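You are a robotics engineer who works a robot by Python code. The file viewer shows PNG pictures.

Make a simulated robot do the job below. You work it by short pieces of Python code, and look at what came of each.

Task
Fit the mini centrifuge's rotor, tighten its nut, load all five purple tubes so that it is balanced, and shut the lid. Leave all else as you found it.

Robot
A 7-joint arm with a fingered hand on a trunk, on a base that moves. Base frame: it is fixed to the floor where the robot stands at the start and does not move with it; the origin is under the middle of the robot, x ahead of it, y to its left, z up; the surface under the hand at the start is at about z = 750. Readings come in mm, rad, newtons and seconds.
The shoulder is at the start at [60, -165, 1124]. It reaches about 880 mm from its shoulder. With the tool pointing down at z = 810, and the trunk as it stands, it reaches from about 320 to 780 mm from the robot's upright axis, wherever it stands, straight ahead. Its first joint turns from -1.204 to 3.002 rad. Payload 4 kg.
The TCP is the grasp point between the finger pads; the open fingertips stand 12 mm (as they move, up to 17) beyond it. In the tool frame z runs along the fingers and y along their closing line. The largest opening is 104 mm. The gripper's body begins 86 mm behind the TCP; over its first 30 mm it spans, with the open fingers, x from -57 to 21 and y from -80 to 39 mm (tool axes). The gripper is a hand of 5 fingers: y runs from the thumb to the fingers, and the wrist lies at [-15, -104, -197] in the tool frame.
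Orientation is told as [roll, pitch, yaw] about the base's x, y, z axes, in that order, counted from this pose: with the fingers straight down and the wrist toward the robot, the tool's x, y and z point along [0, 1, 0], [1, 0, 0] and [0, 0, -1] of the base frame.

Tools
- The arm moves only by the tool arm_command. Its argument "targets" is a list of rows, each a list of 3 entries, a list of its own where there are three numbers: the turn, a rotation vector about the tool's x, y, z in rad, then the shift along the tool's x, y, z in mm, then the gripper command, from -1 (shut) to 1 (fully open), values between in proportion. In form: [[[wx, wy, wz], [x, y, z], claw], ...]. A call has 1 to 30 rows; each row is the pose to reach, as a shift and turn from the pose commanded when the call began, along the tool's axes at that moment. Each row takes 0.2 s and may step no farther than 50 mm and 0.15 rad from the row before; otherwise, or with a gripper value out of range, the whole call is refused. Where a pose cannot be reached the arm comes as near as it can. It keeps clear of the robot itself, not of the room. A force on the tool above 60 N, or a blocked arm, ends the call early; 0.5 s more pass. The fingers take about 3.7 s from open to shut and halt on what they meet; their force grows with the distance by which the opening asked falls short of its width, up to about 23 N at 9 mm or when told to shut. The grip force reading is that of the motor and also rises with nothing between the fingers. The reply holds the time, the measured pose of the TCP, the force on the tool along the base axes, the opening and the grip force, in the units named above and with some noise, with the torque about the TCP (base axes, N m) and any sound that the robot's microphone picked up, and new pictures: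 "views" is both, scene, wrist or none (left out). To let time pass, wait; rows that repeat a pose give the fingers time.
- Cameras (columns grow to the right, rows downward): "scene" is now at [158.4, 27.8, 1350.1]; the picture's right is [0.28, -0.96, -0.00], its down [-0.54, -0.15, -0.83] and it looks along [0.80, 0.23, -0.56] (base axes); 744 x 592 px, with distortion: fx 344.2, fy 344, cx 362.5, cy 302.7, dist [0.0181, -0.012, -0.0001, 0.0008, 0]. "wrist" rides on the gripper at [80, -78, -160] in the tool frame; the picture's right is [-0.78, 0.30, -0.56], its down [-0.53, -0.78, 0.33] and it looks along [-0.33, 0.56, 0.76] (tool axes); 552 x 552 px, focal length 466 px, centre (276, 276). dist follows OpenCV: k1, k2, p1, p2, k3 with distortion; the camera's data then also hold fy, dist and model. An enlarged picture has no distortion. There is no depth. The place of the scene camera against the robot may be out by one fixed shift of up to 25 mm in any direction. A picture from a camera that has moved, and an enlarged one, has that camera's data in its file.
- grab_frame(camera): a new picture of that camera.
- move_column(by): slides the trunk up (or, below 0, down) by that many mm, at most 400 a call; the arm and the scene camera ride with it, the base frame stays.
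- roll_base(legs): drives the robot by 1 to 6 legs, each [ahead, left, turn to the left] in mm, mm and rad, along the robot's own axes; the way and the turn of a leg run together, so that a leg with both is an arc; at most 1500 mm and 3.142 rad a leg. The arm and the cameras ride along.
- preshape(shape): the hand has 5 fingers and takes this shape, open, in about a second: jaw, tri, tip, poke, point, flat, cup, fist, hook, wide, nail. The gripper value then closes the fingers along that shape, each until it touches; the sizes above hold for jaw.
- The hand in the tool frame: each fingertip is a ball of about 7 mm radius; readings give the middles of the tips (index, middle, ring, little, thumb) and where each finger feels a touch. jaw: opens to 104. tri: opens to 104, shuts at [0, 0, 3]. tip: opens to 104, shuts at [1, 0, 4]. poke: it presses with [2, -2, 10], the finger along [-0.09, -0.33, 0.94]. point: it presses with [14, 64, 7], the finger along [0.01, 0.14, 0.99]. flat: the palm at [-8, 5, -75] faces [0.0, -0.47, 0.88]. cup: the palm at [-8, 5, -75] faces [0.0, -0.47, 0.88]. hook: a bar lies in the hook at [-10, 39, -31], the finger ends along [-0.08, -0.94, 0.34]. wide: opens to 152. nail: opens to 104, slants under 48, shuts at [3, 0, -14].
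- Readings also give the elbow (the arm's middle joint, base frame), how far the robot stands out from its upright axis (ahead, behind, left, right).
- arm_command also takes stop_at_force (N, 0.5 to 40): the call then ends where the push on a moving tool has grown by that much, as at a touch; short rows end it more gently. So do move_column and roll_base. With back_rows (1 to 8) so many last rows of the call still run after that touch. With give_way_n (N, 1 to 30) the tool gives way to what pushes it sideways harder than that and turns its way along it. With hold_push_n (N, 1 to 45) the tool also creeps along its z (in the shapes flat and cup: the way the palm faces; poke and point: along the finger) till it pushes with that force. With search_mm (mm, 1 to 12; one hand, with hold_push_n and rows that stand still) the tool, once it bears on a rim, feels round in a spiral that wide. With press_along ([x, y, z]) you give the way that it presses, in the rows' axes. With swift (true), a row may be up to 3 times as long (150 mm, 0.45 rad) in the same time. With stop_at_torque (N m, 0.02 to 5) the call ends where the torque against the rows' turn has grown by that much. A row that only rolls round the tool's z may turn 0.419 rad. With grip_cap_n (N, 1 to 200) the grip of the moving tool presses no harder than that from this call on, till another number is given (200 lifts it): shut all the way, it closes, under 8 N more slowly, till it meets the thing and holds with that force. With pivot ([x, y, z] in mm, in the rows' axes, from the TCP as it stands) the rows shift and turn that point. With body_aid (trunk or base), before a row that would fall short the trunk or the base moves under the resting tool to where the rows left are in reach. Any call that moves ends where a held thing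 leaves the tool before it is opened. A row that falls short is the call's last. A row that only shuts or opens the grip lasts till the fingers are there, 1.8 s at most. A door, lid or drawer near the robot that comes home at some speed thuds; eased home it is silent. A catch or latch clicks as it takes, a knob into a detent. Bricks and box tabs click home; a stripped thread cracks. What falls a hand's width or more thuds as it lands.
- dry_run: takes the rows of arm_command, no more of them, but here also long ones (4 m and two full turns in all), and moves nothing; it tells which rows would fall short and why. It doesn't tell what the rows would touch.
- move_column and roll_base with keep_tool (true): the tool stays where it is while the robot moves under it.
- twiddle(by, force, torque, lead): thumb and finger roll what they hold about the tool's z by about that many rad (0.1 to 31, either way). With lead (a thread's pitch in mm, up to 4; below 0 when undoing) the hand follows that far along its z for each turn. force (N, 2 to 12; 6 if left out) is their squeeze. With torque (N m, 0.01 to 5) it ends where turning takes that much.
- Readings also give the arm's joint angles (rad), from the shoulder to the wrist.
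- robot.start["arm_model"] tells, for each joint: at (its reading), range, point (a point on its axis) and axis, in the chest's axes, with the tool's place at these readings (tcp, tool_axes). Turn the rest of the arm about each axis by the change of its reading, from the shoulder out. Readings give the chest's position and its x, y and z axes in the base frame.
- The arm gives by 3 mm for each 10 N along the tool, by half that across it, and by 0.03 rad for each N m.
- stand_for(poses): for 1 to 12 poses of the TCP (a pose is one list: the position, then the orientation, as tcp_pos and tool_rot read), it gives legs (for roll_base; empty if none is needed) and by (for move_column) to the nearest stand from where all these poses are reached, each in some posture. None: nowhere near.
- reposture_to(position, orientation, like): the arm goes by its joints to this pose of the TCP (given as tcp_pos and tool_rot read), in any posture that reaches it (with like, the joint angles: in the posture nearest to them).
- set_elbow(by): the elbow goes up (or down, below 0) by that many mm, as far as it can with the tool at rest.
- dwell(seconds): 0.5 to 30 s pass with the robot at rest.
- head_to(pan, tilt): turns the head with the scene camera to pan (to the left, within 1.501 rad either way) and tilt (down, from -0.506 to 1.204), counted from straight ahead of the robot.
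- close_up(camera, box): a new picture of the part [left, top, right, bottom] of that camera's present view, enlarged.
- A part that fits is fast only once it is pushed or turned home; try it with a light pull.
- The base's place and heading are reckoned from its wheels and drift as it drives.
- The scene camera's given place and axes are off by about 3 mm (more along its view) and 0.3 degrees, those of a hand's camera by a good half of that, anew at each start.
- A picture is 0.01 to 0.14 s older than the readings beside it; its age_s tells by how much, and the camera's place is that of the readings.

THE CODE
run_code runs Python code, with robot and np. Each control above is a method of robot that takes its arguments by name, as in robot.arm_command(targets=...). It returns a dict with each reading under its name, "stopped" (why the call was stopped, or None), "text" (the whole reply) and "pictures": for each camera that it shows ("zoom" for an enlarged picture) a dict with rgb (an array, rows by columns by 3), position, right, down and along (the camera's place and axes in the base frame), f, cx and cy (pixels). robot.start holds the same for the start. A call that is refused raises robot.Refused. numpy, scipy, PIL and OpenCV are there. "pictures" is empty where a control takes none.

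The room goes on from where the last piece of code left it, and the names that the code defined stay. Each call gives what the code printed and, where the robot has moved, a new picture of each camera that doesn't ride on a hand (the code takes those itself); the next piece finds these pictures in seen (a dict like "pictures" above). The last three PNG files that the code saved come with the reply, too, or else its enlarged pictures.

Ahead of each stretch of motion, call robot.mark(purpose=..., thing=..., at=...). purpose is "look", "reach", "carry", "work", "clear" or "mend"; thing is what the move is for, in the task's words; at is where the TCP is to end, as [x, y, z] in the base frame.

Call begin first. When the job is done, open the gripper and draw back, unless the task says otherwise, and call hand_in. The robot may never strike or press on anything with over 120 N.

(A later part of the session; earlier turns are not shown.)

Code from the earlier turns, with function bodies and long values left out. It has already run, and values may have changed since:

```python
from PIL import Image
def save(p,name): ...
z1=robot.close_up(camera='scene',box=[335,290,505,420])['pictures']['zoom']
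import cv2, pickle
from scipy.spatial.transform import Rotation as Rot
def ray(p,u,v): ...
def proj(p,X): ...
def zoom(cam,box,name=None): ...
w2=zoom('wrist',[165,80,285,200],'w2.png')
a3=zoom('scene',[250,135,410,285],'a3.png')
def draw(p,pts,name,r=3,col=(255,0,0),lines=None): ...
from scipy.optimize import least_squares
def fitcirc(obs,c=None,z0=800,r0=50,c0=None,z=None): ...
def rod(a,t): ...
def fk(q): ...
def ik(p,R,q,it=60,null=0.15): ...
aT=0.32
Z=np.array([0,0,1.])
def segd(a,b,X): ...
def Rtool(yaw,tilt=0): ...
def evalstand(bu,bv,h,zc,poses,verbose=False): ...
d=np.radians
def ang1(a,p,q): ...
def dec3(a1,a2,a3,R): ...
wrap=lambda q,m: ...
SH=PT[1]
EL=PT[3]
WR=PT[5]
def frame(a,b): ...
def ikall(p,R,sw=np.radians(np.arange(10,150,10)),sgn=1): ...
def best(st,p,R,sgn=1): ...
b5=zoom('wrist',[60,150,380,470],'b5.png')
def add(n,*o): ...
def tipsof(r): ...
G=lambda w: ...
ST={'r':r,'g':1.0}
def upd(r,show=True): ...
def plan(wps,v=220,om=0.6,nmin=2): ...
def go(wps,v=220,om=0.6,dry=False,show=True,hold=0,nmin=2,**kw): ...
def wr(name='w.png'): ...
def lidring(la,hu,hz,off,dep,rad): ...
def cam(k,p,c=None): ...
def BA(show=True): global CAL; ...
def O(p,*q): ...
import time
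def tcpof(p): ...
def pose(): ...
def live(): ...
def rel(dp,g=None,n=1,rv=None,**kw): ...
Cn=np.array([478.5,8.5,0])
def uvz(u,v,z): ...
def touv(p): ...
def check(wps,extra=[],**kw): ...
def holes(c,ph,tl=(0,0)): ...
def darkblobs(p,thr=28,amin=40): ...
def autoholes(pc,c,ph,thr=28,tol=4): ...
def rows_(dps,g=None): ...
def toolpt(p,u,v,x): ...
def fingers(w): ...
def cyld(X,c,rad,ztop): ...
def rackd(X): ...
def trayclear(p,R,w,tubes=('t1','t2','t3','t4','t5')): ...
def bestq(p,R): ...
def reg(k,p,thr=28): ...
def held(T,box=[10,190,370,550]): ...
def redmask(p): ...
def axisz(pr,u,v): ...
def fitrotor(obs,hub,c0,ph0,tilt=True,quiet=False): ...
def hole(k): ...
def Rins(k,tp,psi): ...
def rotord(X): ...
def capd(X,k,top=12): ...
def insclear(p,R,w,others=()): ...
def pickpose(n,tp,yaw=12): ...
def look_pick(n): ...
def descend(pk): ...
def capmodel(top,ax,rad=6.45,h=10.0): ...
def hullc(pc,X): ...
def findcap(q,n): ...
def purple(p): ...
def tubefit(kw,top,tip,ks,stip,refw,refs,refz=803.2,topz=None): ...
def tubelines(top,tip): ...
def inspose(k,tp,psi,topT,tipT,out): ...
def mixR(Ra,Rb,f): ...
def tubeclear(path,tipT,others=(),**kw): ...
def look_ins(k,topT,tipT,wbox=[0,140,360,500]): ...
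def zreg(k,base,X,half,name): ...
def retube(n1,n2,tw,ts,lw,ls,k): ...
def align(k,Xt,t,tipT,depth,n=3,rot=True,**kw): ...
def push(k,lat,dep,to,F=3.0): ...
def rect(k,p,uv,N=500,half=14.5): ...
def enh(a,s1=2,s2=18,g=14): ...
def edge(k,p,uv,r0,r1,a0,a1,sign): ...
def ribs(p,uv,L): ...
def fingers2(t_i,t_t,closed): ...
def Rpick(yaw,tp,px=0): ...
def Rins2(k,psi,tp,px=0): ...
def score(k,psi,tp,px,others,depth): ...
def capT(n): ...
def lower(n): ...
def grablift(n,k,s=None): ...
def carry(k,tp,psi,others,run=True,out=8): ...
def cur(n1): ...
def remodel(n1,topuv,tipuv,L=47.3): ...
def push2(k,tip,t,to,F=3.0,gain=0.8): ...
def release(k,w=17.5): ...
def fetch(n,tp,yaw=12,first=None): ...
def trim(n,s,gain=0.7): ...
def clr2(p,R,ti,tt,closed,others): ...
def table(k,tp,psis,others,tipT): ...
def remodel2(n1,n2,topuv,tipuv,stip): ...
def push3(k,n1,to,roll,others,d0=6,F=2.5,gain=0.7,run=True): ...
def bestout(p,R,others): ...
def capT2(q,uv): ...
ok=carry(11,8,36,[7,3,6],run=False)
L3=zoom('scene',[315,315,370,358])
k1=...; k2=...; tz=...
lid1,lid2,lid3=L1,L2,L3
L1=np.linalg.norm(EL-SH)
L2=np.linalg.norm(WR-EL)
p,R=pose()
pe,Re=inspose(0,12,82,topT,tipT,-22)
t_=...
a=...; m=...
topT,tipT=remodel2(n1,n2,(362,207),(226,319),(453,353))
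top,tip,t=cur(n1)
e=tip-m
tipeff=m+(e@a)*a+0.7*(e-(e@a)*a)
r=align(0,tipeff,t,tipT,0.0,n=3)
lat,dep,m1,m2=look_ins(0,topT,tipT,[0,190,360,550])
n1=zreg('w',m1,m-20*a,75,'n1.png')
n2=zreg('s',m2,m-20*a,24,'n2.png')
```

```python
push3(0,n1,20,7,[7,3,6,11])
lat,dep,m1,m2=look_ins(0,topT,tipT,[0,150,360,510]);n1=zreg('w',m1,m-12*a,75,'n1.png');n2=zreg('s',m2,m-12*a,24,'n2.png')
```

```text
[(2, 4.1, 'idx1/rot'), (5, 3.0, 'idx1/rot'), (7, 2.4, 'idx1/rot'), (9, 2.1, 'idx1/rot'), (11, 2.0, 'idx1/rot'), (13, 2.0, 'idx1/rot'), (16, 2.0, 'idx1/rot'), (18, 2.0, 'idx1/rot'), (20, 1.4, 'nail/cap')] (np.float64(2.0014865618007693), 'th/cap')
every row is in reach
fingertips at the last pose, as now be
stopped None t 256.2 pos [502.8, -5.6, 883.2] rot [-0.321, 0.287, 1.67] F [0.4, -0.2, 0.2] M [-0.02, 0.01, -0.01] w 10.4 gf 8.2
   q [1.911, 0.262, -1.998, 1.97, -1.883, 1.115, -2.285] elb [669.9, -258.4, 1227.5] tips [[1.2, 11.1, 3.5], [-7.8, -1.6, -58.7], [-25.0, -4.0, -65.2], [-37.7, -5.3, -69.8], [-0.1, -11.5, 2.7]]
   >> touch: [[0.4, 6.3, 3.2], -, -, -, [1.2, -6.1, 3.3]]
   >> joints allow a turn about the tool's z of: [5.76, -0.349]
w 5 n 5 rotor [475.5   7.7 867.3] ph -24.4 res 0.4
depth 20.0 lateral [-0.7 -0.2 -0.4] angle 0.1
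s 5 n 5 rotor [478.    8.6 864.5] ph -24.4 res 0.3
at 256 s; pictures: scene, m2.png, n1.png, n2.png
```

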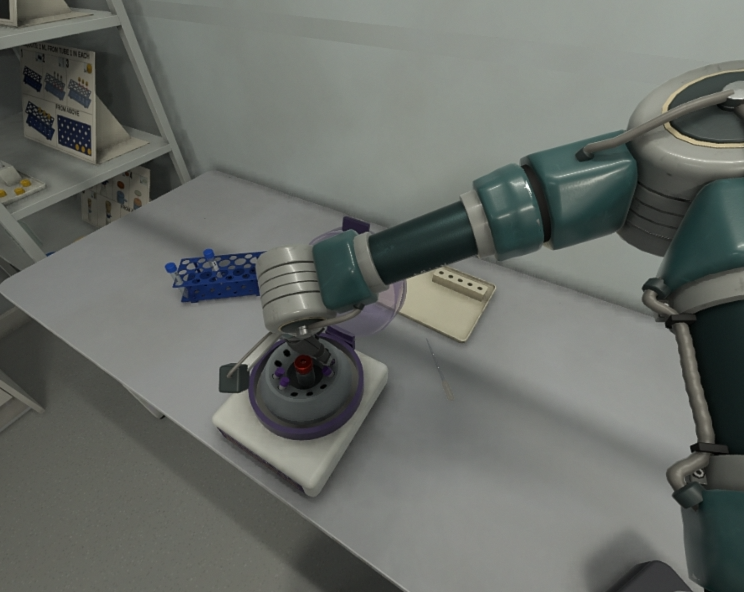

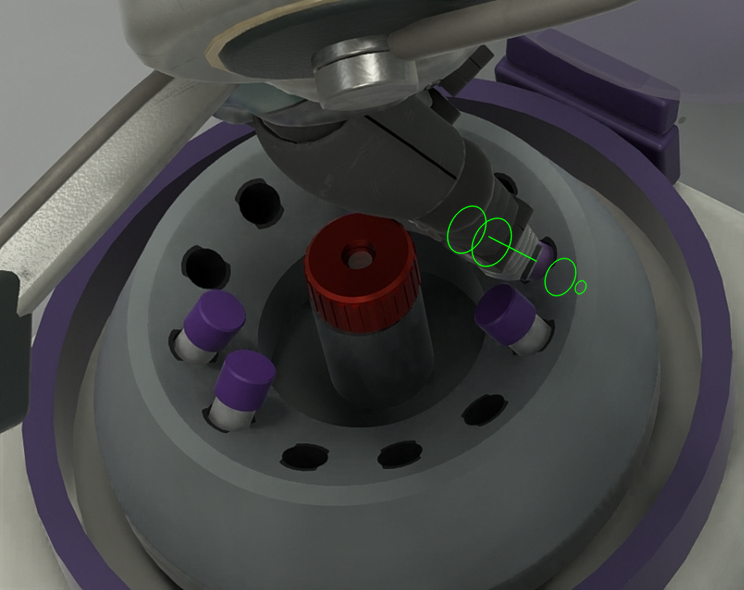

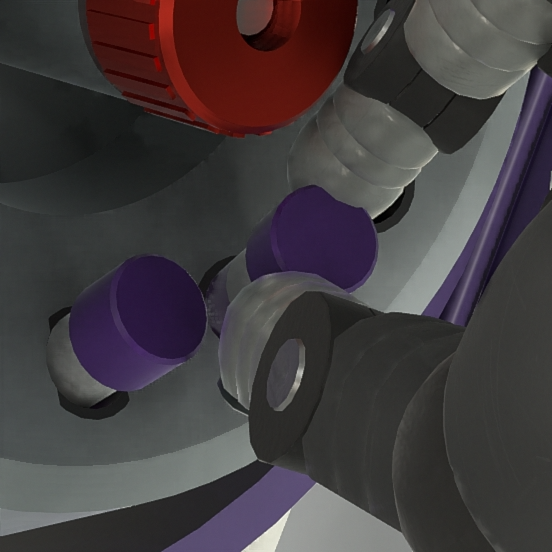

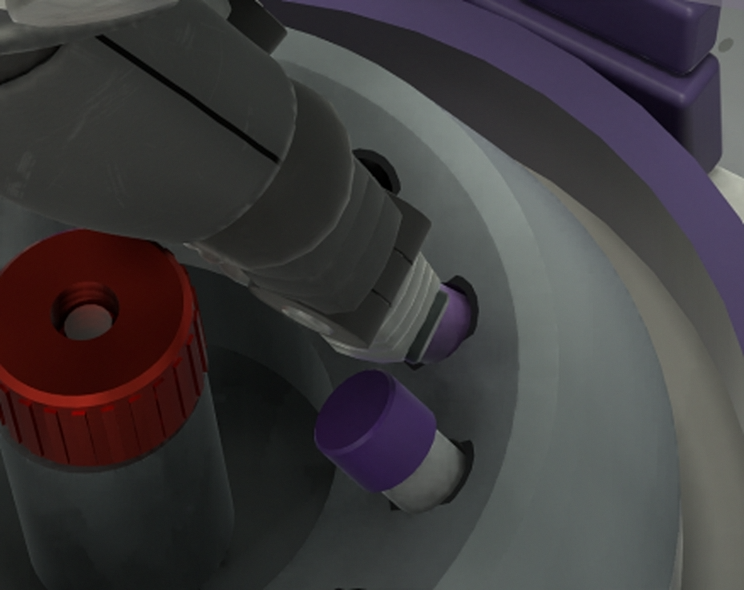

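```python
n1=release(0,17);n2=zreg('s',m2,m-12*a,24,'n2.png')
p,R=pose();vout=bestout(p,R,[7,6,3,11,0])
l2=cam('s',lid2);a3c=cam('S',a3);z1c=cam('S',z1);w2c=cam('W',w2);b5c=cam('w',b5)
def tabbox(x):
    uu,vv,zz,an,th,W,Lh,T=x;Uu=np.array([np.cos(an),np.sin(an),0]);Vv=np.cross(Z,Uu);Ld=np.sin(th)*Uu+np.cos(th)*Z;Ln=np.cos(th)*Uu-np.sin(th)*Z;rr=2.2
    cs=np.array([uvz(uu,vv,zz)+i*(W/2-rr)*Vv+j*(Lh/2-rr)*Ld+k*(T/2-rr)*Ln for i in(-1,1) for j in(-1,1) for k in(-1,1)]);return cs,rr
def tabcontour(p,seed,thr):
    g=cv2.GaussianBlur(p['rgb'][...,1].astype(np.float32),(0,0),1.0);mk=cv2.morphologyEx((g<thr).astype(np.uint8),cv2.MORPH_OPEN,np.ones((7,7)));n_,lab=cv2.connectedComponents(mk);ys,xs=np.nonzero(lab==lab[seed[1],seed[0]]);return cv2.convexHull(np.stack([xs,ys],1).astype(np.float32))[:,0]
dirs=np.stack([np.cos(np.linspace(0,2*np.pi,36,endpoint=False)),np.sin(np.linspace(0,2*np.pi,36,endpoint=False))],1)
views=[(l2,(330,280),66),(a3c,(335,78),60),(z1c,(383,108),60),(w2c,(230,260),58)]
cont=[tabcontour(*v) for v in views];print([(c_.min(0),c_.max(0)) for c_ in cont])
def ftab(x):
    cs,rr=tabbox(x);o=[]
    for i,((pc,_,_),c_) in enumerate(zip(views,cont)):
        sc=pc['f']/((cs[0]-pc['position'])@pc['along']);e=((proj(pc,cs)@dirs.T).max(0)+rr*sc-(c_@dirs.T).max(0))/sc
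        o+=list(e if i<3 else e[4:22])
    return o
st_=least_squares(ftab,[163,0,1030,0.32,0.3,44,24,8],loss='soft_l1',f_scale=0.4);print(st_.x.round(3),np.abs(st_.fun).max(),np.median(np.abs(st_.fun)))
save(lid3,'L3.png')
```

```text
16.0 [0.1, 16.0, 3.5] [-0.4, -16.5, 2.1] None None
(np.float64(3.5157544387288002), array([0.59628479, 0.2981424 , 0.74535599]), array([ 4.2,  6.6,  9.8, 12.9, 18.1]))
[(array([147., 127.], dtype=float32), array([527., 434.], dtype=float32)), (array([276.,  38.], dtype=float32), array([394., 118.], dtype=float32)), (array([323.,  78.], dtype=float32), array([442., 140.], dtype=float32)), (array([ 57., 135.], dtype=float32), array([401., 397.], dtype=float32))]
[1.600930e+02 3.590000e-01 1.030114e+03 3.290000e-01 2.200000e-01
 4.269300e+01 2.159200e+01 8.966000e+00] 1.2483954560835266 0.17439250024108577
at 258 s; pictures: scene, n1.png, n2.png, L3.png
```

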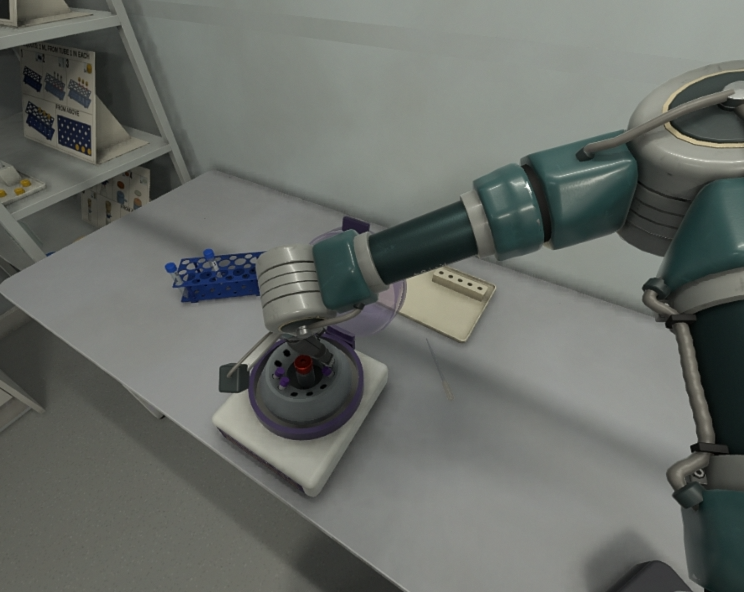

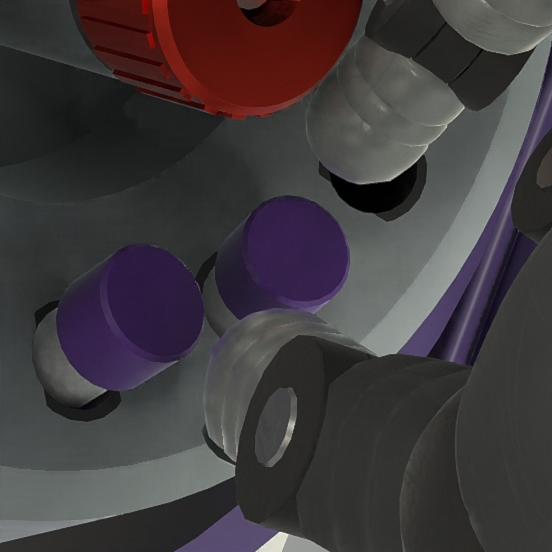

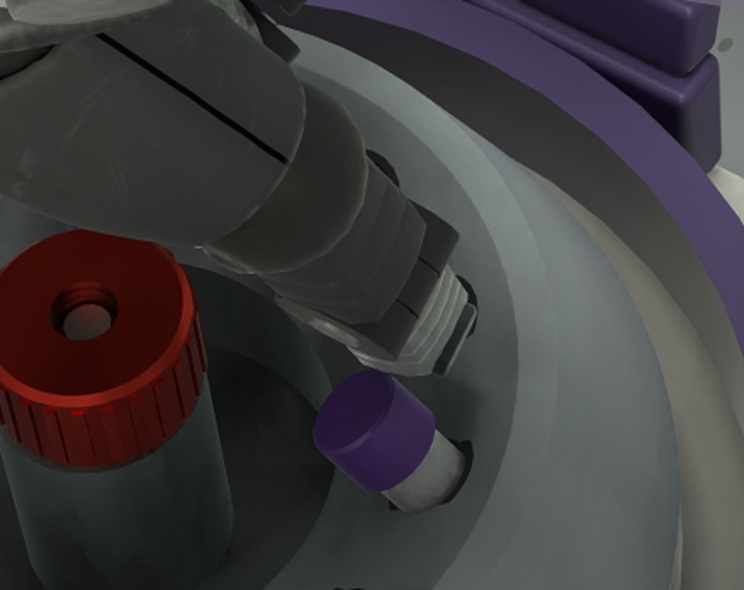

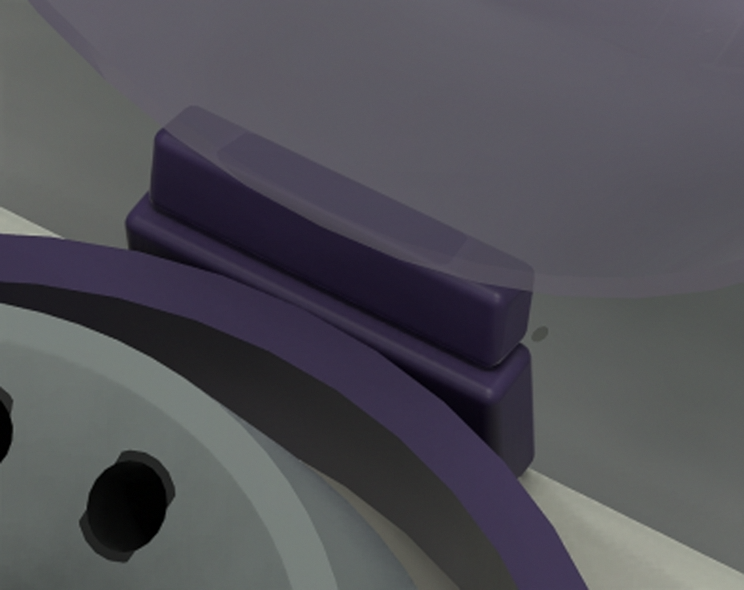

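```python
aL=0.325;Ul=np.array([np.cos(aL),np.sin(aL),0]);Vl=np.cross(Z,Ul)
Hg=np.array([476.1,7.9,0])+102*Ul+834.3*Z
def tabpt(th,rad=208,off=5): return Hg+rad*(-np.cos(th)*Ul+np.sin(th)*Z)+off*(np.sin(th)*Ul+np.cos(th)*Z)
def Rl(t): return Rtool(aL+np.pi/2,d(t))
GL=np.array([0.6,-1.0,3.5])
for th in(105,90,70,50,30,15,0):
    print(th,touv(tabpt(d(th))).round(0),[(t,float(bestq(tabpt(d(th)),Rl(t))[0])) for t in(-10,-20,-30,-40,-50,-60)])
p,R=pose();Ro=Rl(-28);po=tabpt(d(105))-Ro@GL
path=[(p+np.array([8,4,24]),R,G(18)),(uvz(25,-5,975),mixR(R,Ro,0.5),G(40)),(uvz(85,0,1050),Ro,G(60)),(po+uvz(-14,0,26)-Cn,Ro,G(60))]
check(path,v=170);go(path,v=170,dry=True)
tl=lambda th:-28-24*(105-th)/105
seq=[(w_[0],w_[1]) for w_ in path]+[(tabpt(d(th))-Rl(tl(th))@GL,Rl(tl(th))) for th in range(105,-1,-7)]
print(robot.dry_run(targets=[[Rot.from_matrix(R.T@Rx).as_rotvec().tolist(),(R.T@(px-p)).tolist(),0] for px,Rx in seq])['text'])
```

```text
105 [1.580e+02 1.000e+00 1.034e+03] [(-10, -0.22), (-20, -0.11), (-30, 0.14), (-40, 0.35), (-50, 0.39), (-60, 0.36)]
90 [1.050e+02 1.000e+00 1.042e+03] [(-10, -0.04), (-20, 0.08), (-30, 0.3), (-40, 0.43), (-50, 0.46), (-60, 0.43)]
70 [  33.    0. 1031.] [(-10, 0.23), (-20, 0.4), (-30, 0.51), (-40, 0.46), (-50, 0.41), (-60, 0.38)]
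50 [-30.   0. 997.] [(-10, 0.51), (-20, 0.45), (-30, 0.41), (-40, 0.37), (-50, 0.35), (-60, 0.35)]
30 [-78.  -0. 943.] [(-10, 0.42), (-20, 0.38), (-30, 0.36), (-40, 0.35), (-50, 0.31), (-60, 0.17)]
15 [-100.   -0.  893.] [(-10, 0.4), (-20, 0.37), (-30, 0.36), (-40, 0.3), (-50, 0.2), (-60, 0.11)]
0 [-108.   -0.  839.] [(-10, 0.42), (-20, 0.38), (-30, 0.32), (-40, 0.24), (-50, 0.14), (-60, 0.05)]
lid clearance [ 70.  84. 103. 109.  83.  57.  34.  14.   7.]
9 every row is in reach
fingertips at the last pose, as now bent (base frame): [[612.0, 71.0, 1059.0], [601.0, 46.0, 1110.0], [613.0, 47.0, 1125.0], [621.0, 48.0, 1136.0], [622.0, 41.0, 1060.0]]
every row is in reach
fingertips at the last pose, as now bent (base frame): [[372.0, -9.0, 839.0], [344.0, -40.0, 878.0], [349.0, -41.0, 896.0], [352.0, -42.0, 909.0], [382.0, -39.0, 840.0]]
at 258 s; pictures: scene
```

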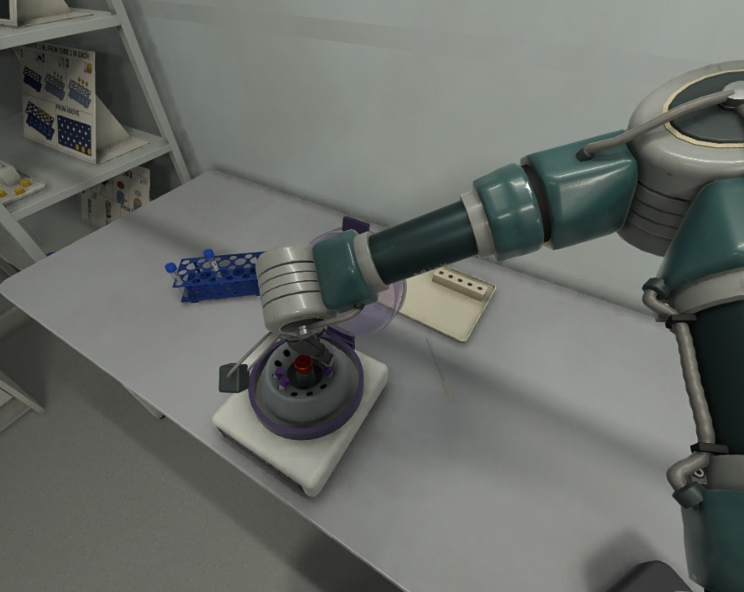

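```python
tl=lambda th:-42-6*(105-th)/105
p,R=pose();Ro=Rl(tl(105));po=tabpt(d(105))-Ro@GL
path=[(p+np.array([9,4,24]),R,G(18)),(uvz(30,-5,970),mixR(R,Ro,0.5),G(45)),(uvz(85,0,1042),mixR(R,Ro,0.9),G(60)),(po-24*Ro[:,2],Ro,G(60))]
seq=[(w_[0],w_[1]) for w_ in path]+[(tabpt(d(th))-Rl(tl(th))@GL,Rl(tl(th))) for th in range(105,-1,-7)]
t_=robot.dry_run(targets=[[Rot.from_matrix(R.T@Rx).as_rotvec().tolist(),(R.T@(px-p)).tolist(),0] for px,Rx in seq])['text'];print(t_[:80])
if t_.startswith('every'):
    robot.mark(purpose='reach',thing='lid',at=po.round().tolist())
    r=go(path,v=120,hold=1);time.sleep(0.3);live()
    o1=zoom('wrist',[100,220,360,480]);cs,rr=tabbox(st_.x);cs=cs+[-2.4,-0.6,1.5]
    draw(cam('w',o1),np.vstack([cs,tipsof(r)[[0,4]]]),'o1.png',col=(0,255,0))
    o2=zoom('scene',[310,180,400,252]);draw(cam('s',o2),tipsof(r)[[0,4]],'o2.png',col=(0,255,0))
    o3=zoom('scene',[250,320,370,420],'o3.png')
```

```text
every row is in reach
fingertips at the last pose, as now bent (base frame): [[3
stopped None t 261.7 pos [611.1, 55.4, 1054.2] rot [-0.732, -0.004, 1.892] F [0.3, -0.2, 0.5] M [0.0, 0.0, 0.0] w 59.5 gf 0.0
   q [2.18, 0.487, -1.984, 1.977, -2.096, 0.951, -2.649] elb [683.6, -350.2, 1291.1] tips [[-0.1, 36.8, 3.3], [-7.7, -3.7, -46.8], [-24.9, -6.7, -55.0], [-37.1, -8.6, -61.9], [0.5, -37.1, 2.9]]
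   >> joints allow a turn about the tool's z of: [5.76, -0.175]
live [ 611.    54.6 1054.8] [-0.7343 -0.003   1.8938]
at 262 s; pictures: scene, o1.png, o2.png, o3.png
```

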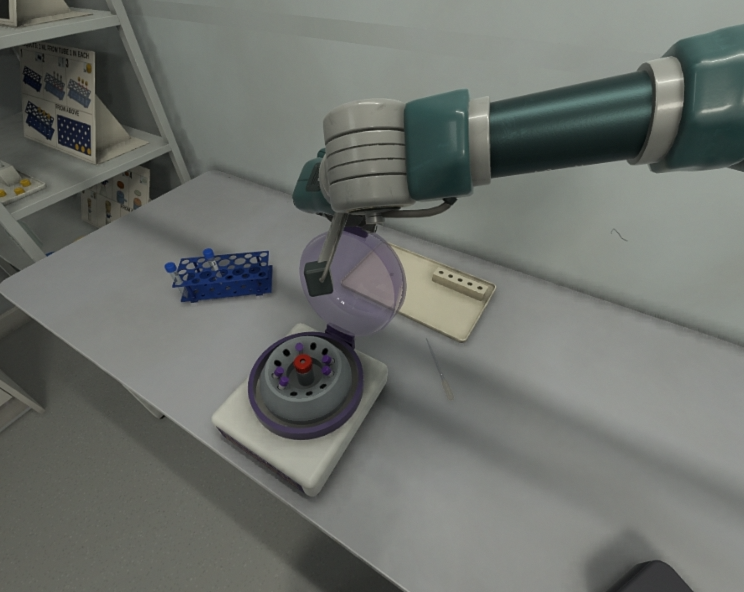

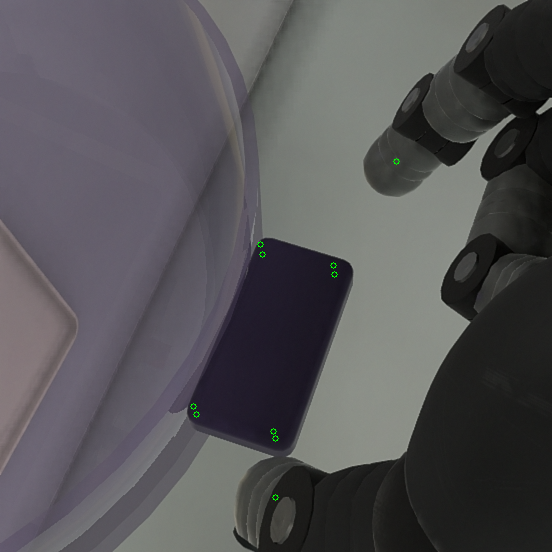

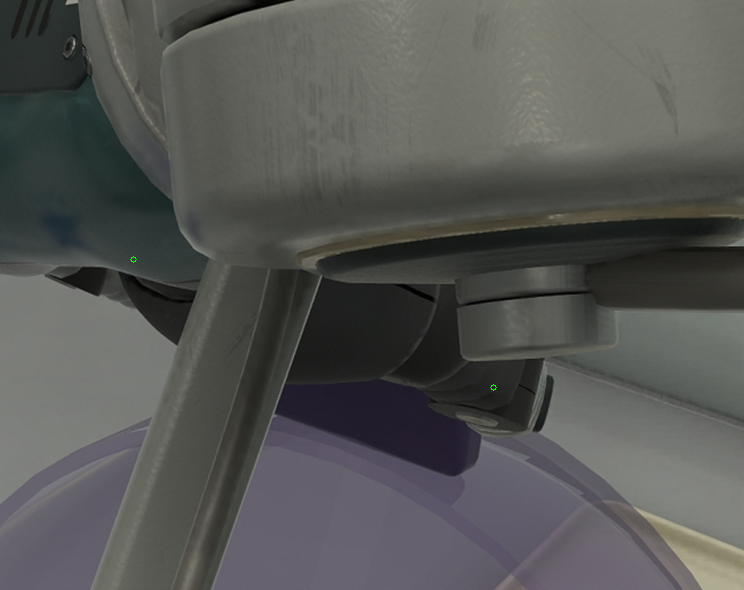

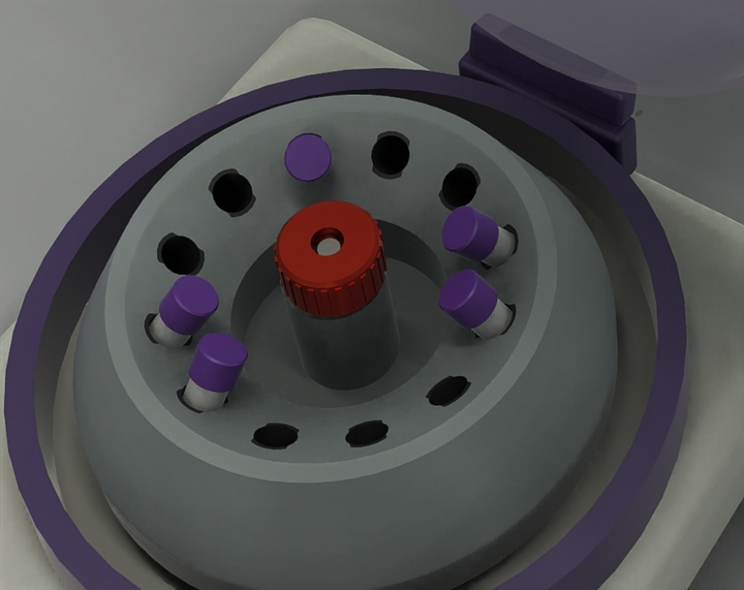

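```python
o3r=reg('s',o3)
for k,uv in[(7,(223,350)),(6,(196,295)),(11,(459,290)),(0,(461,230))]:
    m,a,rh=hole(k);o,dd=ray(o3r,*uv);s=np.linalg.lstsq(np.stack([dd,a],1),m-o,rcond=None);print(k,'cap top above mouth',s[0][1].round(1),np.sqrt(s[1]).round(1))
print([o1['rgb'][y,x].tolist() for x,y in[(280,340),(240,438),(330,350),(220,300),(230,470),(380,350)]])
co=tabcontour(o1,(280,340),62);print(co.min(0),co.max(0));o1c=cam('w',o1)
def ft2(x):
    cs,rr=tabbox(st_.x);o=[]
    for pc,c_,sft,wt in[(o1c,co,x,1.0),(l2,cont[0],x-np.array([-2.4,-0.6,1.5]),0.15)]:
        sc=pc['f']/((cs[0]-pc['position'])@pc['along']);o+=list(wt*((proj(pc,cs+sft)@dirs.T).max(0)+rr*sc-(c_@dirs.T).max(0))/sc)
    return o+list((x-np.array([-2.4,-0.6,1.5]))*0.4)
s=least_squares(ft2,[-2.4,-0.6,1.5]);print(s.x,np.abs(s.fun[:36]).max())
tabc=uvz(*st_.x[:3])+s.x;tp_=tabc+2.5*(np.sin(0.26)*Ul+np.cos(0.26)*Z);print(tp_,tabpt(d(105)))
pp,RR=tcpof(o1);e=RR.T@(tp_-pp)-GL;print(e)
if np.abs(e[:2]).max()<6 and 18<e[2]<32:
    r=upd(robot.arm_command(targets=[[[0,0,0],[e[0]*0.8,e[1]*0.8,e[2]*f],G(56)] for f in(0.25,0.55,0.85,1)]));ST['g']=G(56);time.sleep(0.3)
    o1=zoom('wrist',[130,220,390,480]);draw(cam('w',o1),np.vstack([tabbox(st_.x)[0]+s.x,tp_+21.5*Vl,tp_-21.5*Vl]),'o1.png',col=(0,255,0));pp,RR=tcpof(o1);print(RR.T@(tp_-pp)-GL)
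    o2=zoom('scene',[320,200,390,256],'o2.png')
```

```text
s 7 n 7 rotor [477.7   8.  865.7] ph -24.3 res 0.3
7 cap top above mouth 15.3 [0.5]
6 cap top above mouth 16.1 [0.5]
11 cap top above mouth 15.3 [0.3]
0 cap top above mouth 15.8 [0.5]
[[31, 26, 39], [48, 44, 57], [141, 144, 138], [90, 85, 98], [123, 126, 119], [139, 144, 136]]
[188.   0.] [551. 551.]
[-102.8141253  -77.0739665   68.6815492] 11.436361498166733
[ 528.14824574  -17.66789169 1101.21104735] [ 628.35334732   59.20142374 1033.91847664]
[  43.56366925  -41.12080565 -106.12953163]
at 262 s; pictures: none, as the robot has not moved
```

```python
def tabc_poly(p,poly,seed):
    q=dict(p);mk=np.zeros(p['rgb'].shape[:2],np.uint8);cv2.fillPoly(mk,[np.array(poly,np.int32)],1);q['rgb']=np.where(mk[...,None]>0,p['rgb'],200).astype(np.uint8);return tabcontour(q,seed,72)
co=tabc_poly(o1,[(255,225),(368,255),(300,457),(260,455),(175,425)],(280,340));print(co.min(0),co.max(0))
s=least_squares(ft2,[-2.4,-0.6,1.5]);print(s.x,np.abs(s.fun[:36]).max())
tabc=uvz(*st_.x[:3])+s.x;tp_=tabc+2.5*(np.sin(0.26)*Ul+np.cos(0.26)*Z);print(tp_,tabpt(d(105)))
pp,RR=tcpof(o1);e=RR.T@(tp_-pp)-GL;print(e)
if np.abs(e[:2]).max()<6 and 18<e[2]<32:
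    r=upd(robot.arm_command(targets=[[[0,0,0],[e[0]*0.8,e[1]*0.8,e[2]*f],G(56)] for f in(0.25,0.55,0.85,1)]));ST['g']=G(56);time.sleep(0.3)
    o1=zoom('wrist',[130,220,390,480]);draw(cam('w',o1),np.vstack([tabbox(st_.x)[0]+s.x,tp_+21.5*Vl,tp_-21.5*Vl]),'o1.png',col=(0,255,0));pp,RR=tcpof(o1);print(RR.T@(tp_-pp)-GL)
    o2=zoom('scene',[320,200,390,256],'o2.png')
```

```text
[187. 238.] [351. 455.]
[-2.64379427 -1.86512796  3.41623233] 0.7315364616930428
[ 628.31857677   57.54094686 1035.94573048] [ 628.35334732   59.20142374 1033.91847664]
[-0.85400901 -1.79261743 22.05154994]
stopped None t 262.8 pos [628.1, 58.9, 1037.4] rot [-0.732, -0.002, 1.892] F [0.3, -0.3, -0.2] M [0.0, -0.03, 0.04] w 56.4 gf 0.0
   q [2.14, 0.506, -2.009, 1.965, -2.147, 0.923, -2.653] elb [696.4, -348.1, 1283.2] tips [[0.4, 34.5, 4.0], [-8.9, -3.6, -47.9], [-24.9, -6.7, -55.0], [-35.8, -7.6, -61.9], [-0.1, -35.0, 3.3]]
   >> joints allow a turn about the tool's z of: [5.934, -0.175]
[-1.44861549  0.42537343 -2.64655193]
at 263 s; pictures: scene, o1.png, o2.png
```

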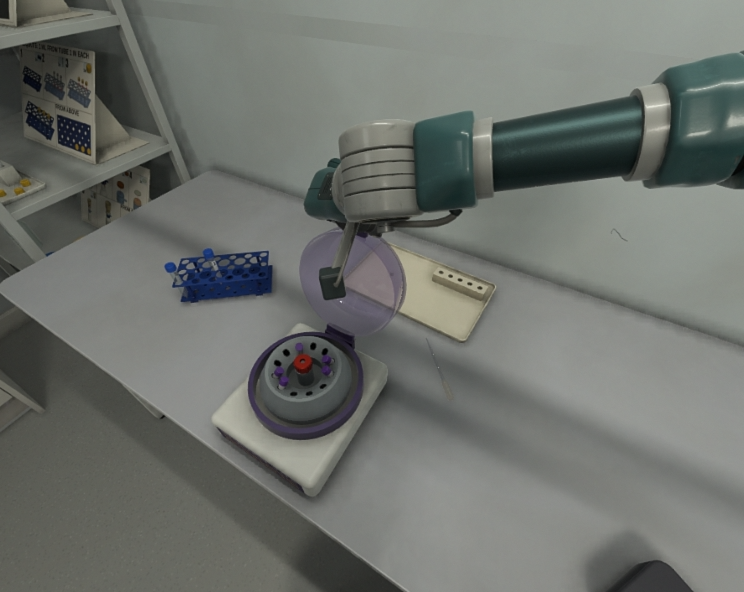

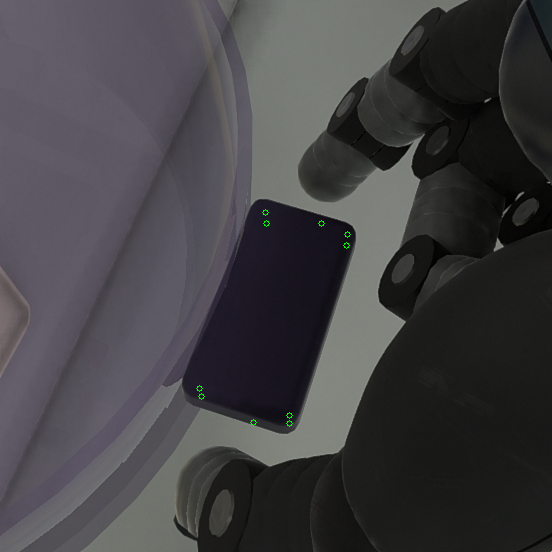

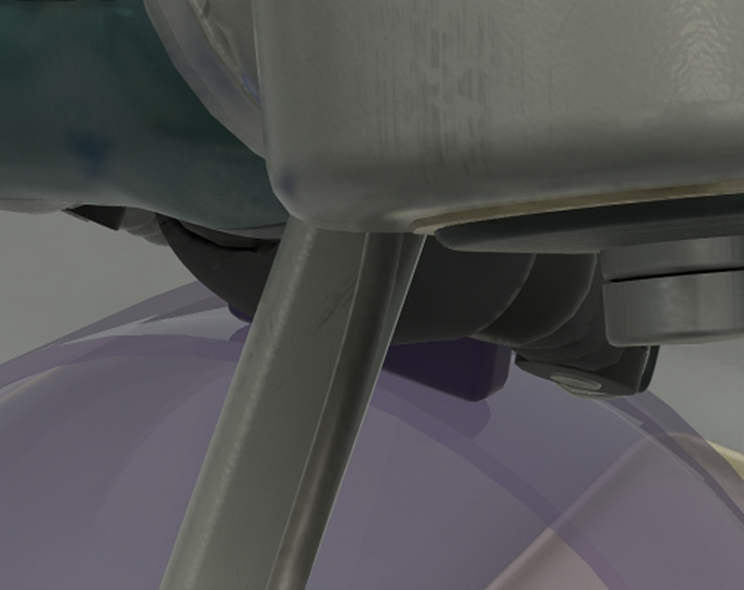

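```python
s_=[-0.3,0,-1.6]
r=upd(robot.arm_command(targets=[[[0,0,0],s_,G(50)],[[0,0,0],s_,-1],[[0,0,0],s_,-1]],grip_cap_n=11));ST['g']=-1;time.sleep(0.3)
o1=zoom('wrist',[130,220,390,480]);draw(cam('w',o1),np.vstack([tabbox(st_.x)[0]+s.x,tipsof(r)[[0,4]]]),'o1.png',col=(0,255,0));pp,RR=tcpof(o1);print(RR.T@(tp_-pp)-GL)
o2=zoom('scene',[320,200,390,256],'o2.png')
```

```text
stopped None t 264.7 pos [626.5, 57.7, 1038.3] rot [-0.732, -0.004, 1.892] F [-0.3, 1.4, 1.0] M [-0.02, 0.0, -0.01] w 38.3 gf 11.4
   q [2.143, 0.506, -2.007, 1.967, -2.143, 0.925, -2.655] elb [696.8, -350.5, 1279.7] tips [[0.7, 27.1, 4.2], [-8.5, -3.7, -54.1], [-23.9, -7.2, -61.0], [-36.2, -8.4, -67.1], [0.1, -26.7, 2.9]]
   >> mean force: [0.36, 1.28, -0.12]
   >> touch: [[-0.1, 21.5, 3.6], -, -, -, [0.4, -22.3, 2.7]]
   >> joints allow a turn about the tool's z of: [5.934, -0.175]
[-0.54437011  0.52830618  0.01056145]
at 265 s; pictures: scene, o1.png, o2.png
```

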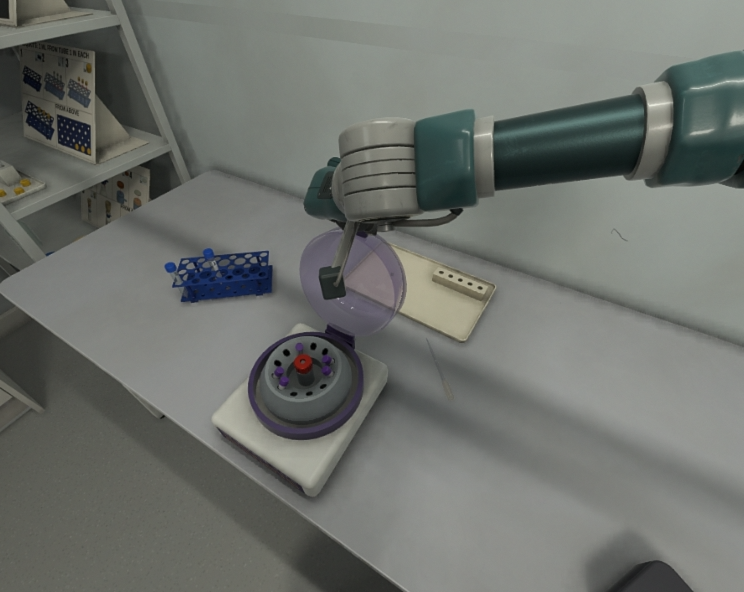

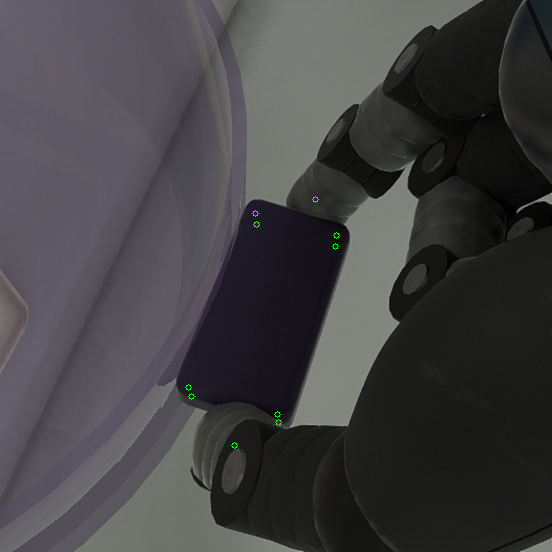

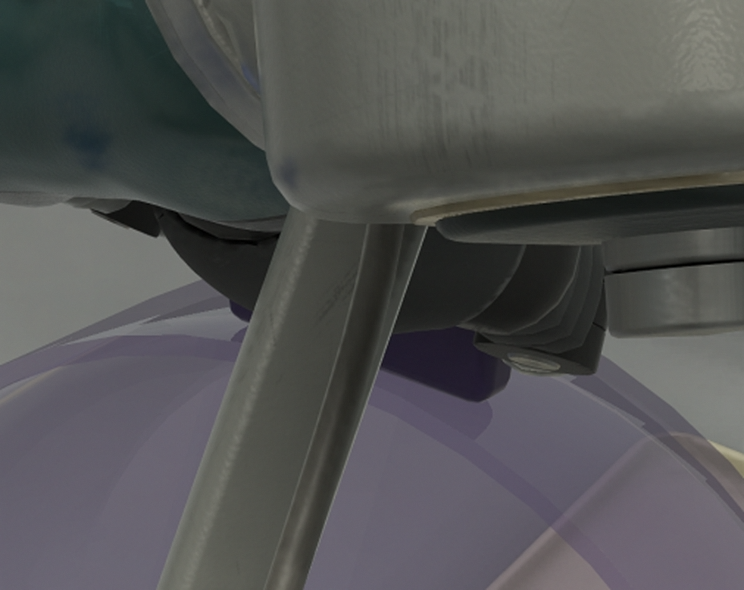

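```python
Hg2=Hg+np.array([0,-0.8,1.0]);pG,RG_=pose();P0=pG+RG_@GL
def arcpt(th): return Hg2+rod(Vl,d(th-105))@(P0-Hg2)
print(touv(arcpt(0)),touv(arcpt(105)))
def arcrows(th0,ths):
    Ra=Rl(tl(th0));return [[Rot.from_matrix(Ra.T@Rl(tl(th))).as_rotvec().tolist(),(Ra.T@(arcpt(th)-arcpt(th0))).tolist(),-1] for th in ths]
robot.mark(purpose='work',thing='lid',at=arcpt(0).round().tolist())
r=upd(robot.arm_command(targets=arcrows(105,[104,101.5,98,94,89.5,85,80.5,76,72,68.5,66,65]),pivot=GL.tolist()));time.sleep(0.3)
p,R=live();print(p+R@GL-arcpt(65))
o1=zoom('wrist',[130,220,390,480],'o1.png');o2=zoom('scene',[230,200,420,440],'o2.png')
```

```text
[-109.17028171   -2.43644106  839.43046733] [ 157.22916037   -1.10443275 1035.58756938]
stopped None t 267.5 pos [490.9, 12.7, 1030.6] rot [-0.769, -0.002, 1.892] F [0.1, 1.2, 1.4] M [0.05, -0.03, 0.0] w 37.7 gf 11.4
   q [2.189, 0.276, -1.888, 2.224, -2.176, 1.248, -2.272] elb [647.1, -290.6, 1310.0] tips [[0.7, 27.1, 4.2], [-9.0, -2.6, -58.7], [-24.6, -5.8, -65.0], [-37.2, -5.7, -70.8], [0.1, -26.7, 2.9]]
   >> touch: [[0.1, 21.6, 4.1], -, -, -, [-0.1, -22.2, 2.8]]
   >> joints allow a turn about the tool's z of: [5.585, -0.524]
live [ 490.5   11.  1030.1] [-7.7170e-01 -1.4000e-03  1.8912e+00]
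[-0.51423683 -0.75979815  1.18798104]
at 267 s; pictures: scene, o1.png, o2.png
```

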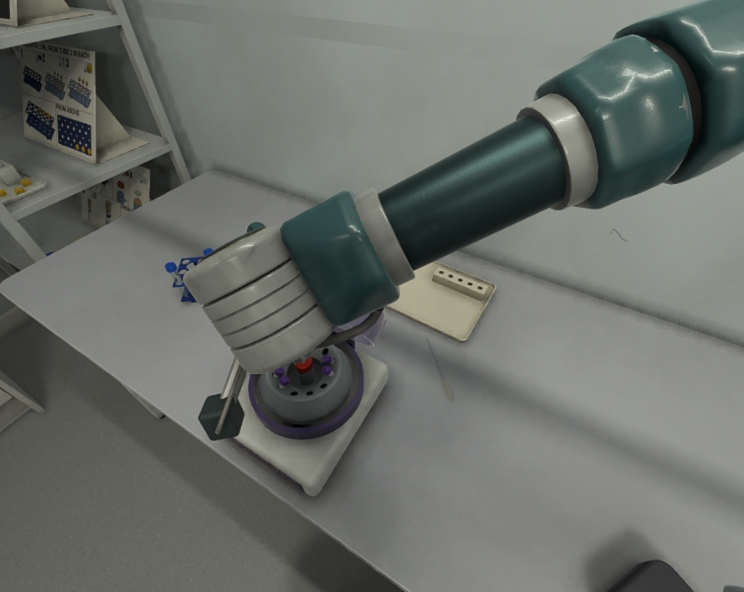

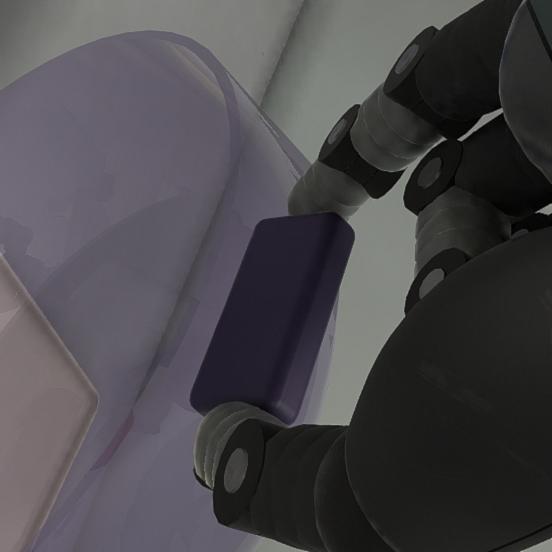

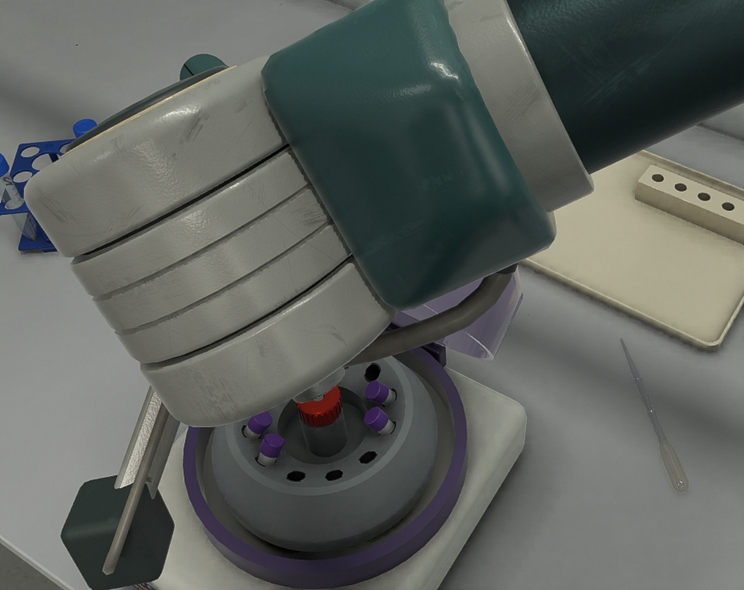

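```python
rows=arcrows(65,[64,61.5,58,54,49.5,45,40.5,36,31.5,27,22.5,18,14,10.5,8,6,5])
t_=robot.dry_run(targets=rows)['text'];print(t_[:100])
if t_.startswith('every'):
    r=upd(robot.arm_command(targets=rows,pivot=GL.tolist()));time.sleep(0.3)
    p,R=live();print(p+R@GL-arcpt(5))
    o1=zoom('wrist',[90,160,450,520],'o1.png');o2=zoom('scene',[210,300,420,470],'o2.png')
```

```text
every row is in reach
fingertips at the last pose, as now bent (base frame): [[369.0, 0.0, 859.0], [
stopped None t 271.5 pos [375.2, -26.8, 861.5] rot [-0.834, -0.001, 1.892] F [0.3, 0.1, 0.2] M [0.05, -0.06, -0.02] w 36.7 gf 11.5
   q [1.491, -0.11, -1.95, 2.206, -2.721, 1.868, -2.128] elb [588.0, -162.2, 1090.2] tips [[-0.7, 25.9, 3.9], [-9.0, -2.6, -58.7], [-24.6, -5.8, -65.0], [-37.2, -5.7, -70.8], [-0.1, -27.4, 3.3]]
   >> touch: [[-0.1, 21.2, 4.7], -, -, -, [0.4, -23.0, 3.2]]
   >> joints allow a turn about the tool's z of: [0.175, -0.873]
live [374.5 -25.5 862. ] [-8.3450e-01 -1.0000e-04  1.8917e+00]
[0.15925875 2.01061837 1.63819935]
at 272 s; pictures: scene, o1.png, o2.png
```

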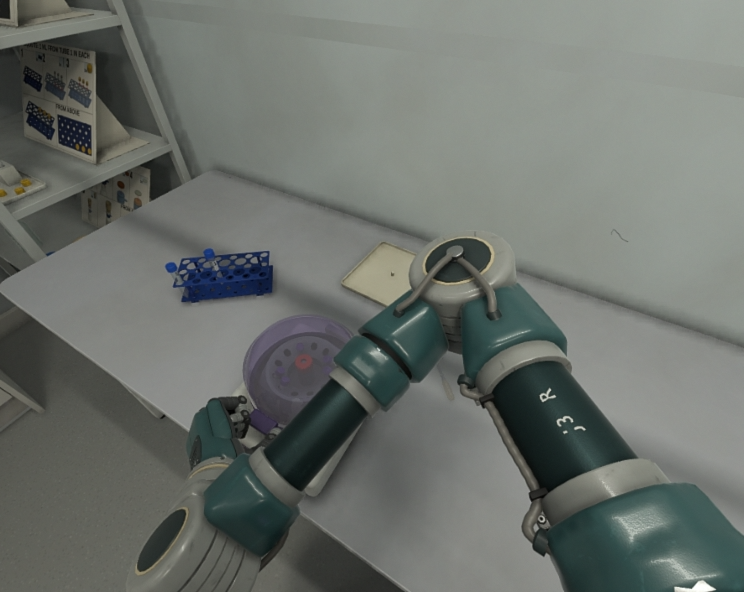

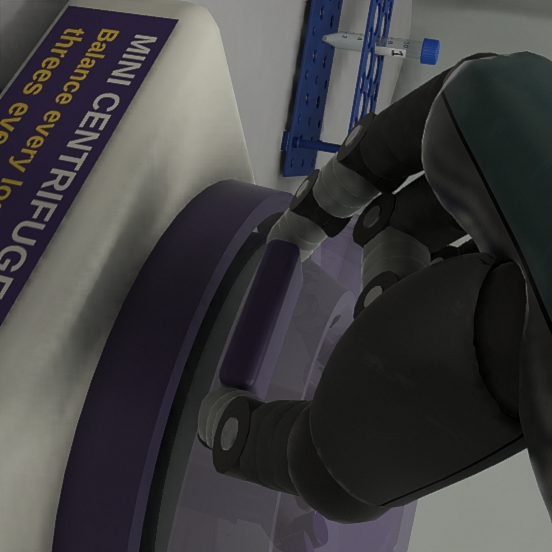

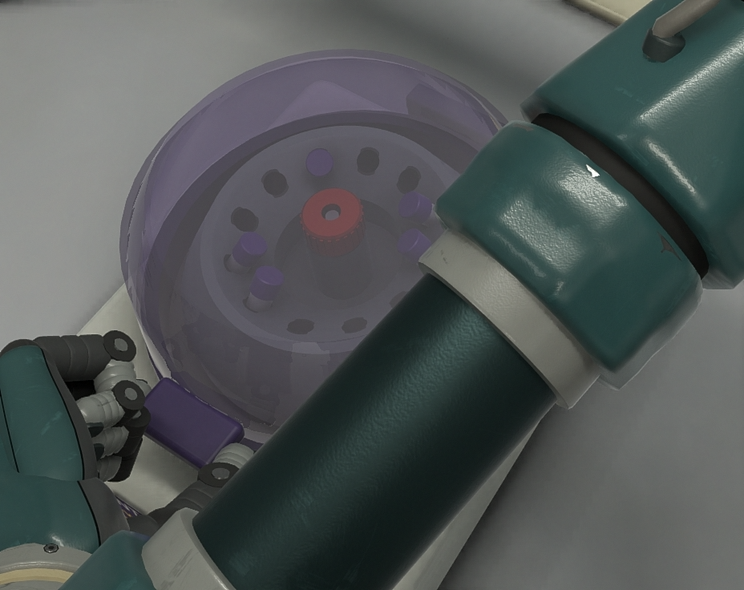

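```python
rows=rows_([arcpt(th)-arcpt(5) for th in(4,3,2,1.2,0.5,0,-0.5,-1,-1.5,-2)])
t_=robot.dry_run(targets=rows)['text'];print(t_[:100])
if t_.startswith('every'):
    r=upd(robot.arm_command(targets=rows,stop_at_force=5));time.sleep(0.3)
    p,R=live();print(p+R@GL-arcpt(0))
    o1=zoom('wrist',[90,160,450,520],'o1.png');o2=zoom('scene',[210,300,420,470],'o2.png')
```

```text
every row is in reach
fingertips at the last pose, as now bent (base frame): [[368.0, -1.0, 833.0], 
stopped stopped in row 6: the force on the tool changed by as much as was asked; the commanded pose now lies on the row's line, as far along as the tool got t 273.1 pos [373.9, -25.3, 851.6] rot [-0.834, -0.001, 1.892] F [1.6, -0.3, 0.3] M [0.01, 0.0, -0.02] w 37.0 gf 11.2
   q [1.37, -0.079, -1.923, 2.189, -2.831, 1.901, -2.227] elb [592.2, -173.0, 1047.8] tips [[-0.4, 25.2, 4.5], [-9.0, -2.6, -58.7], [-24.6, -5.8, -65.0], [-37.2, -5.7, -70.8], [-1.2, -27.8, 3.1]]
   >> touch: [[-0.4, 20.6, 3.7], -, -, -, [-0.7, -22.8, 2.5]]
   >> joints allow a turn about the tool's z of: [0.175, -0.873]
   >> heard: click
   >> stopped in row 6: the force on the tool changed by as much as was asked; the commanded pose now lies on the row's line, as far along as the tool got
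live [373.5 -27.1 850.5] [-8.3620e-01  6.0000e-04  1.8918e+00]
[0.22173652 0.79755732 8.22960752]
at 273 s; pictures: scene, o1.png, o2.png
```

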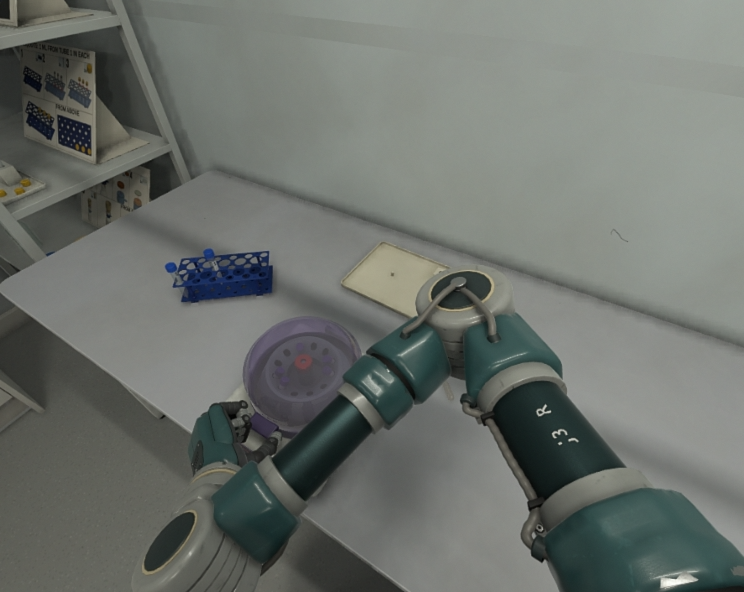

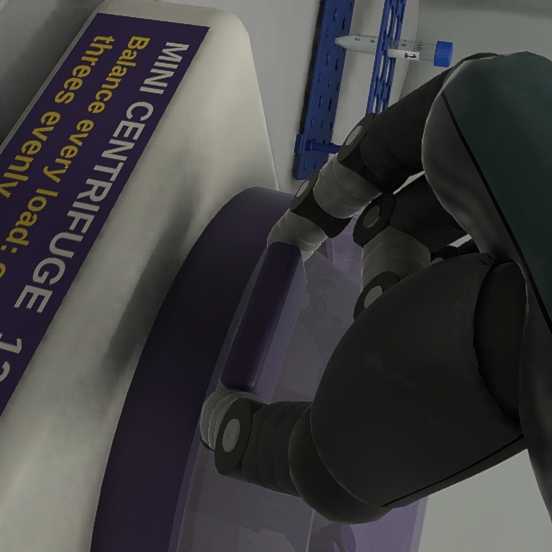

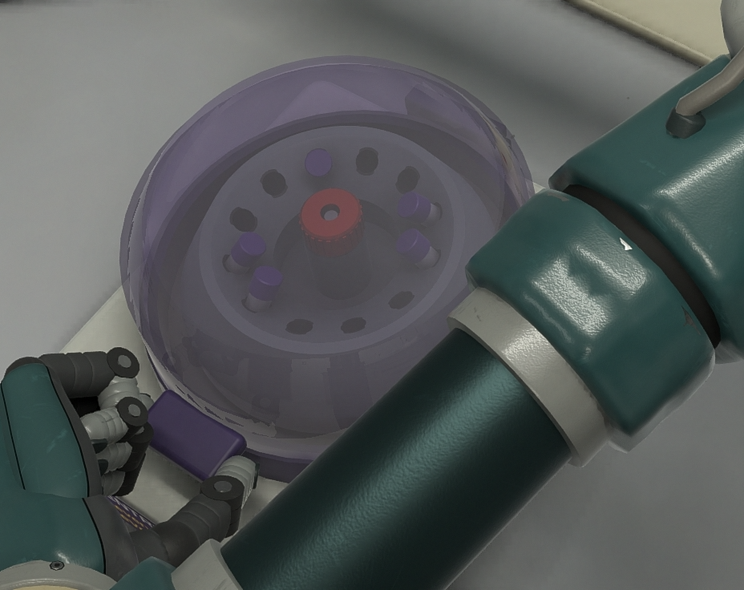

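```python
q1=zoom('wrist',[130,400,280,550],'q1.png')
q2=zoom('wrist',[200,260,320,380],'q2.png')
q3=zoom('scene',[235,390,305,446],'q3.png')
```

```text
at 273 s; pictures: q1.png, q2.png, q3.png
```

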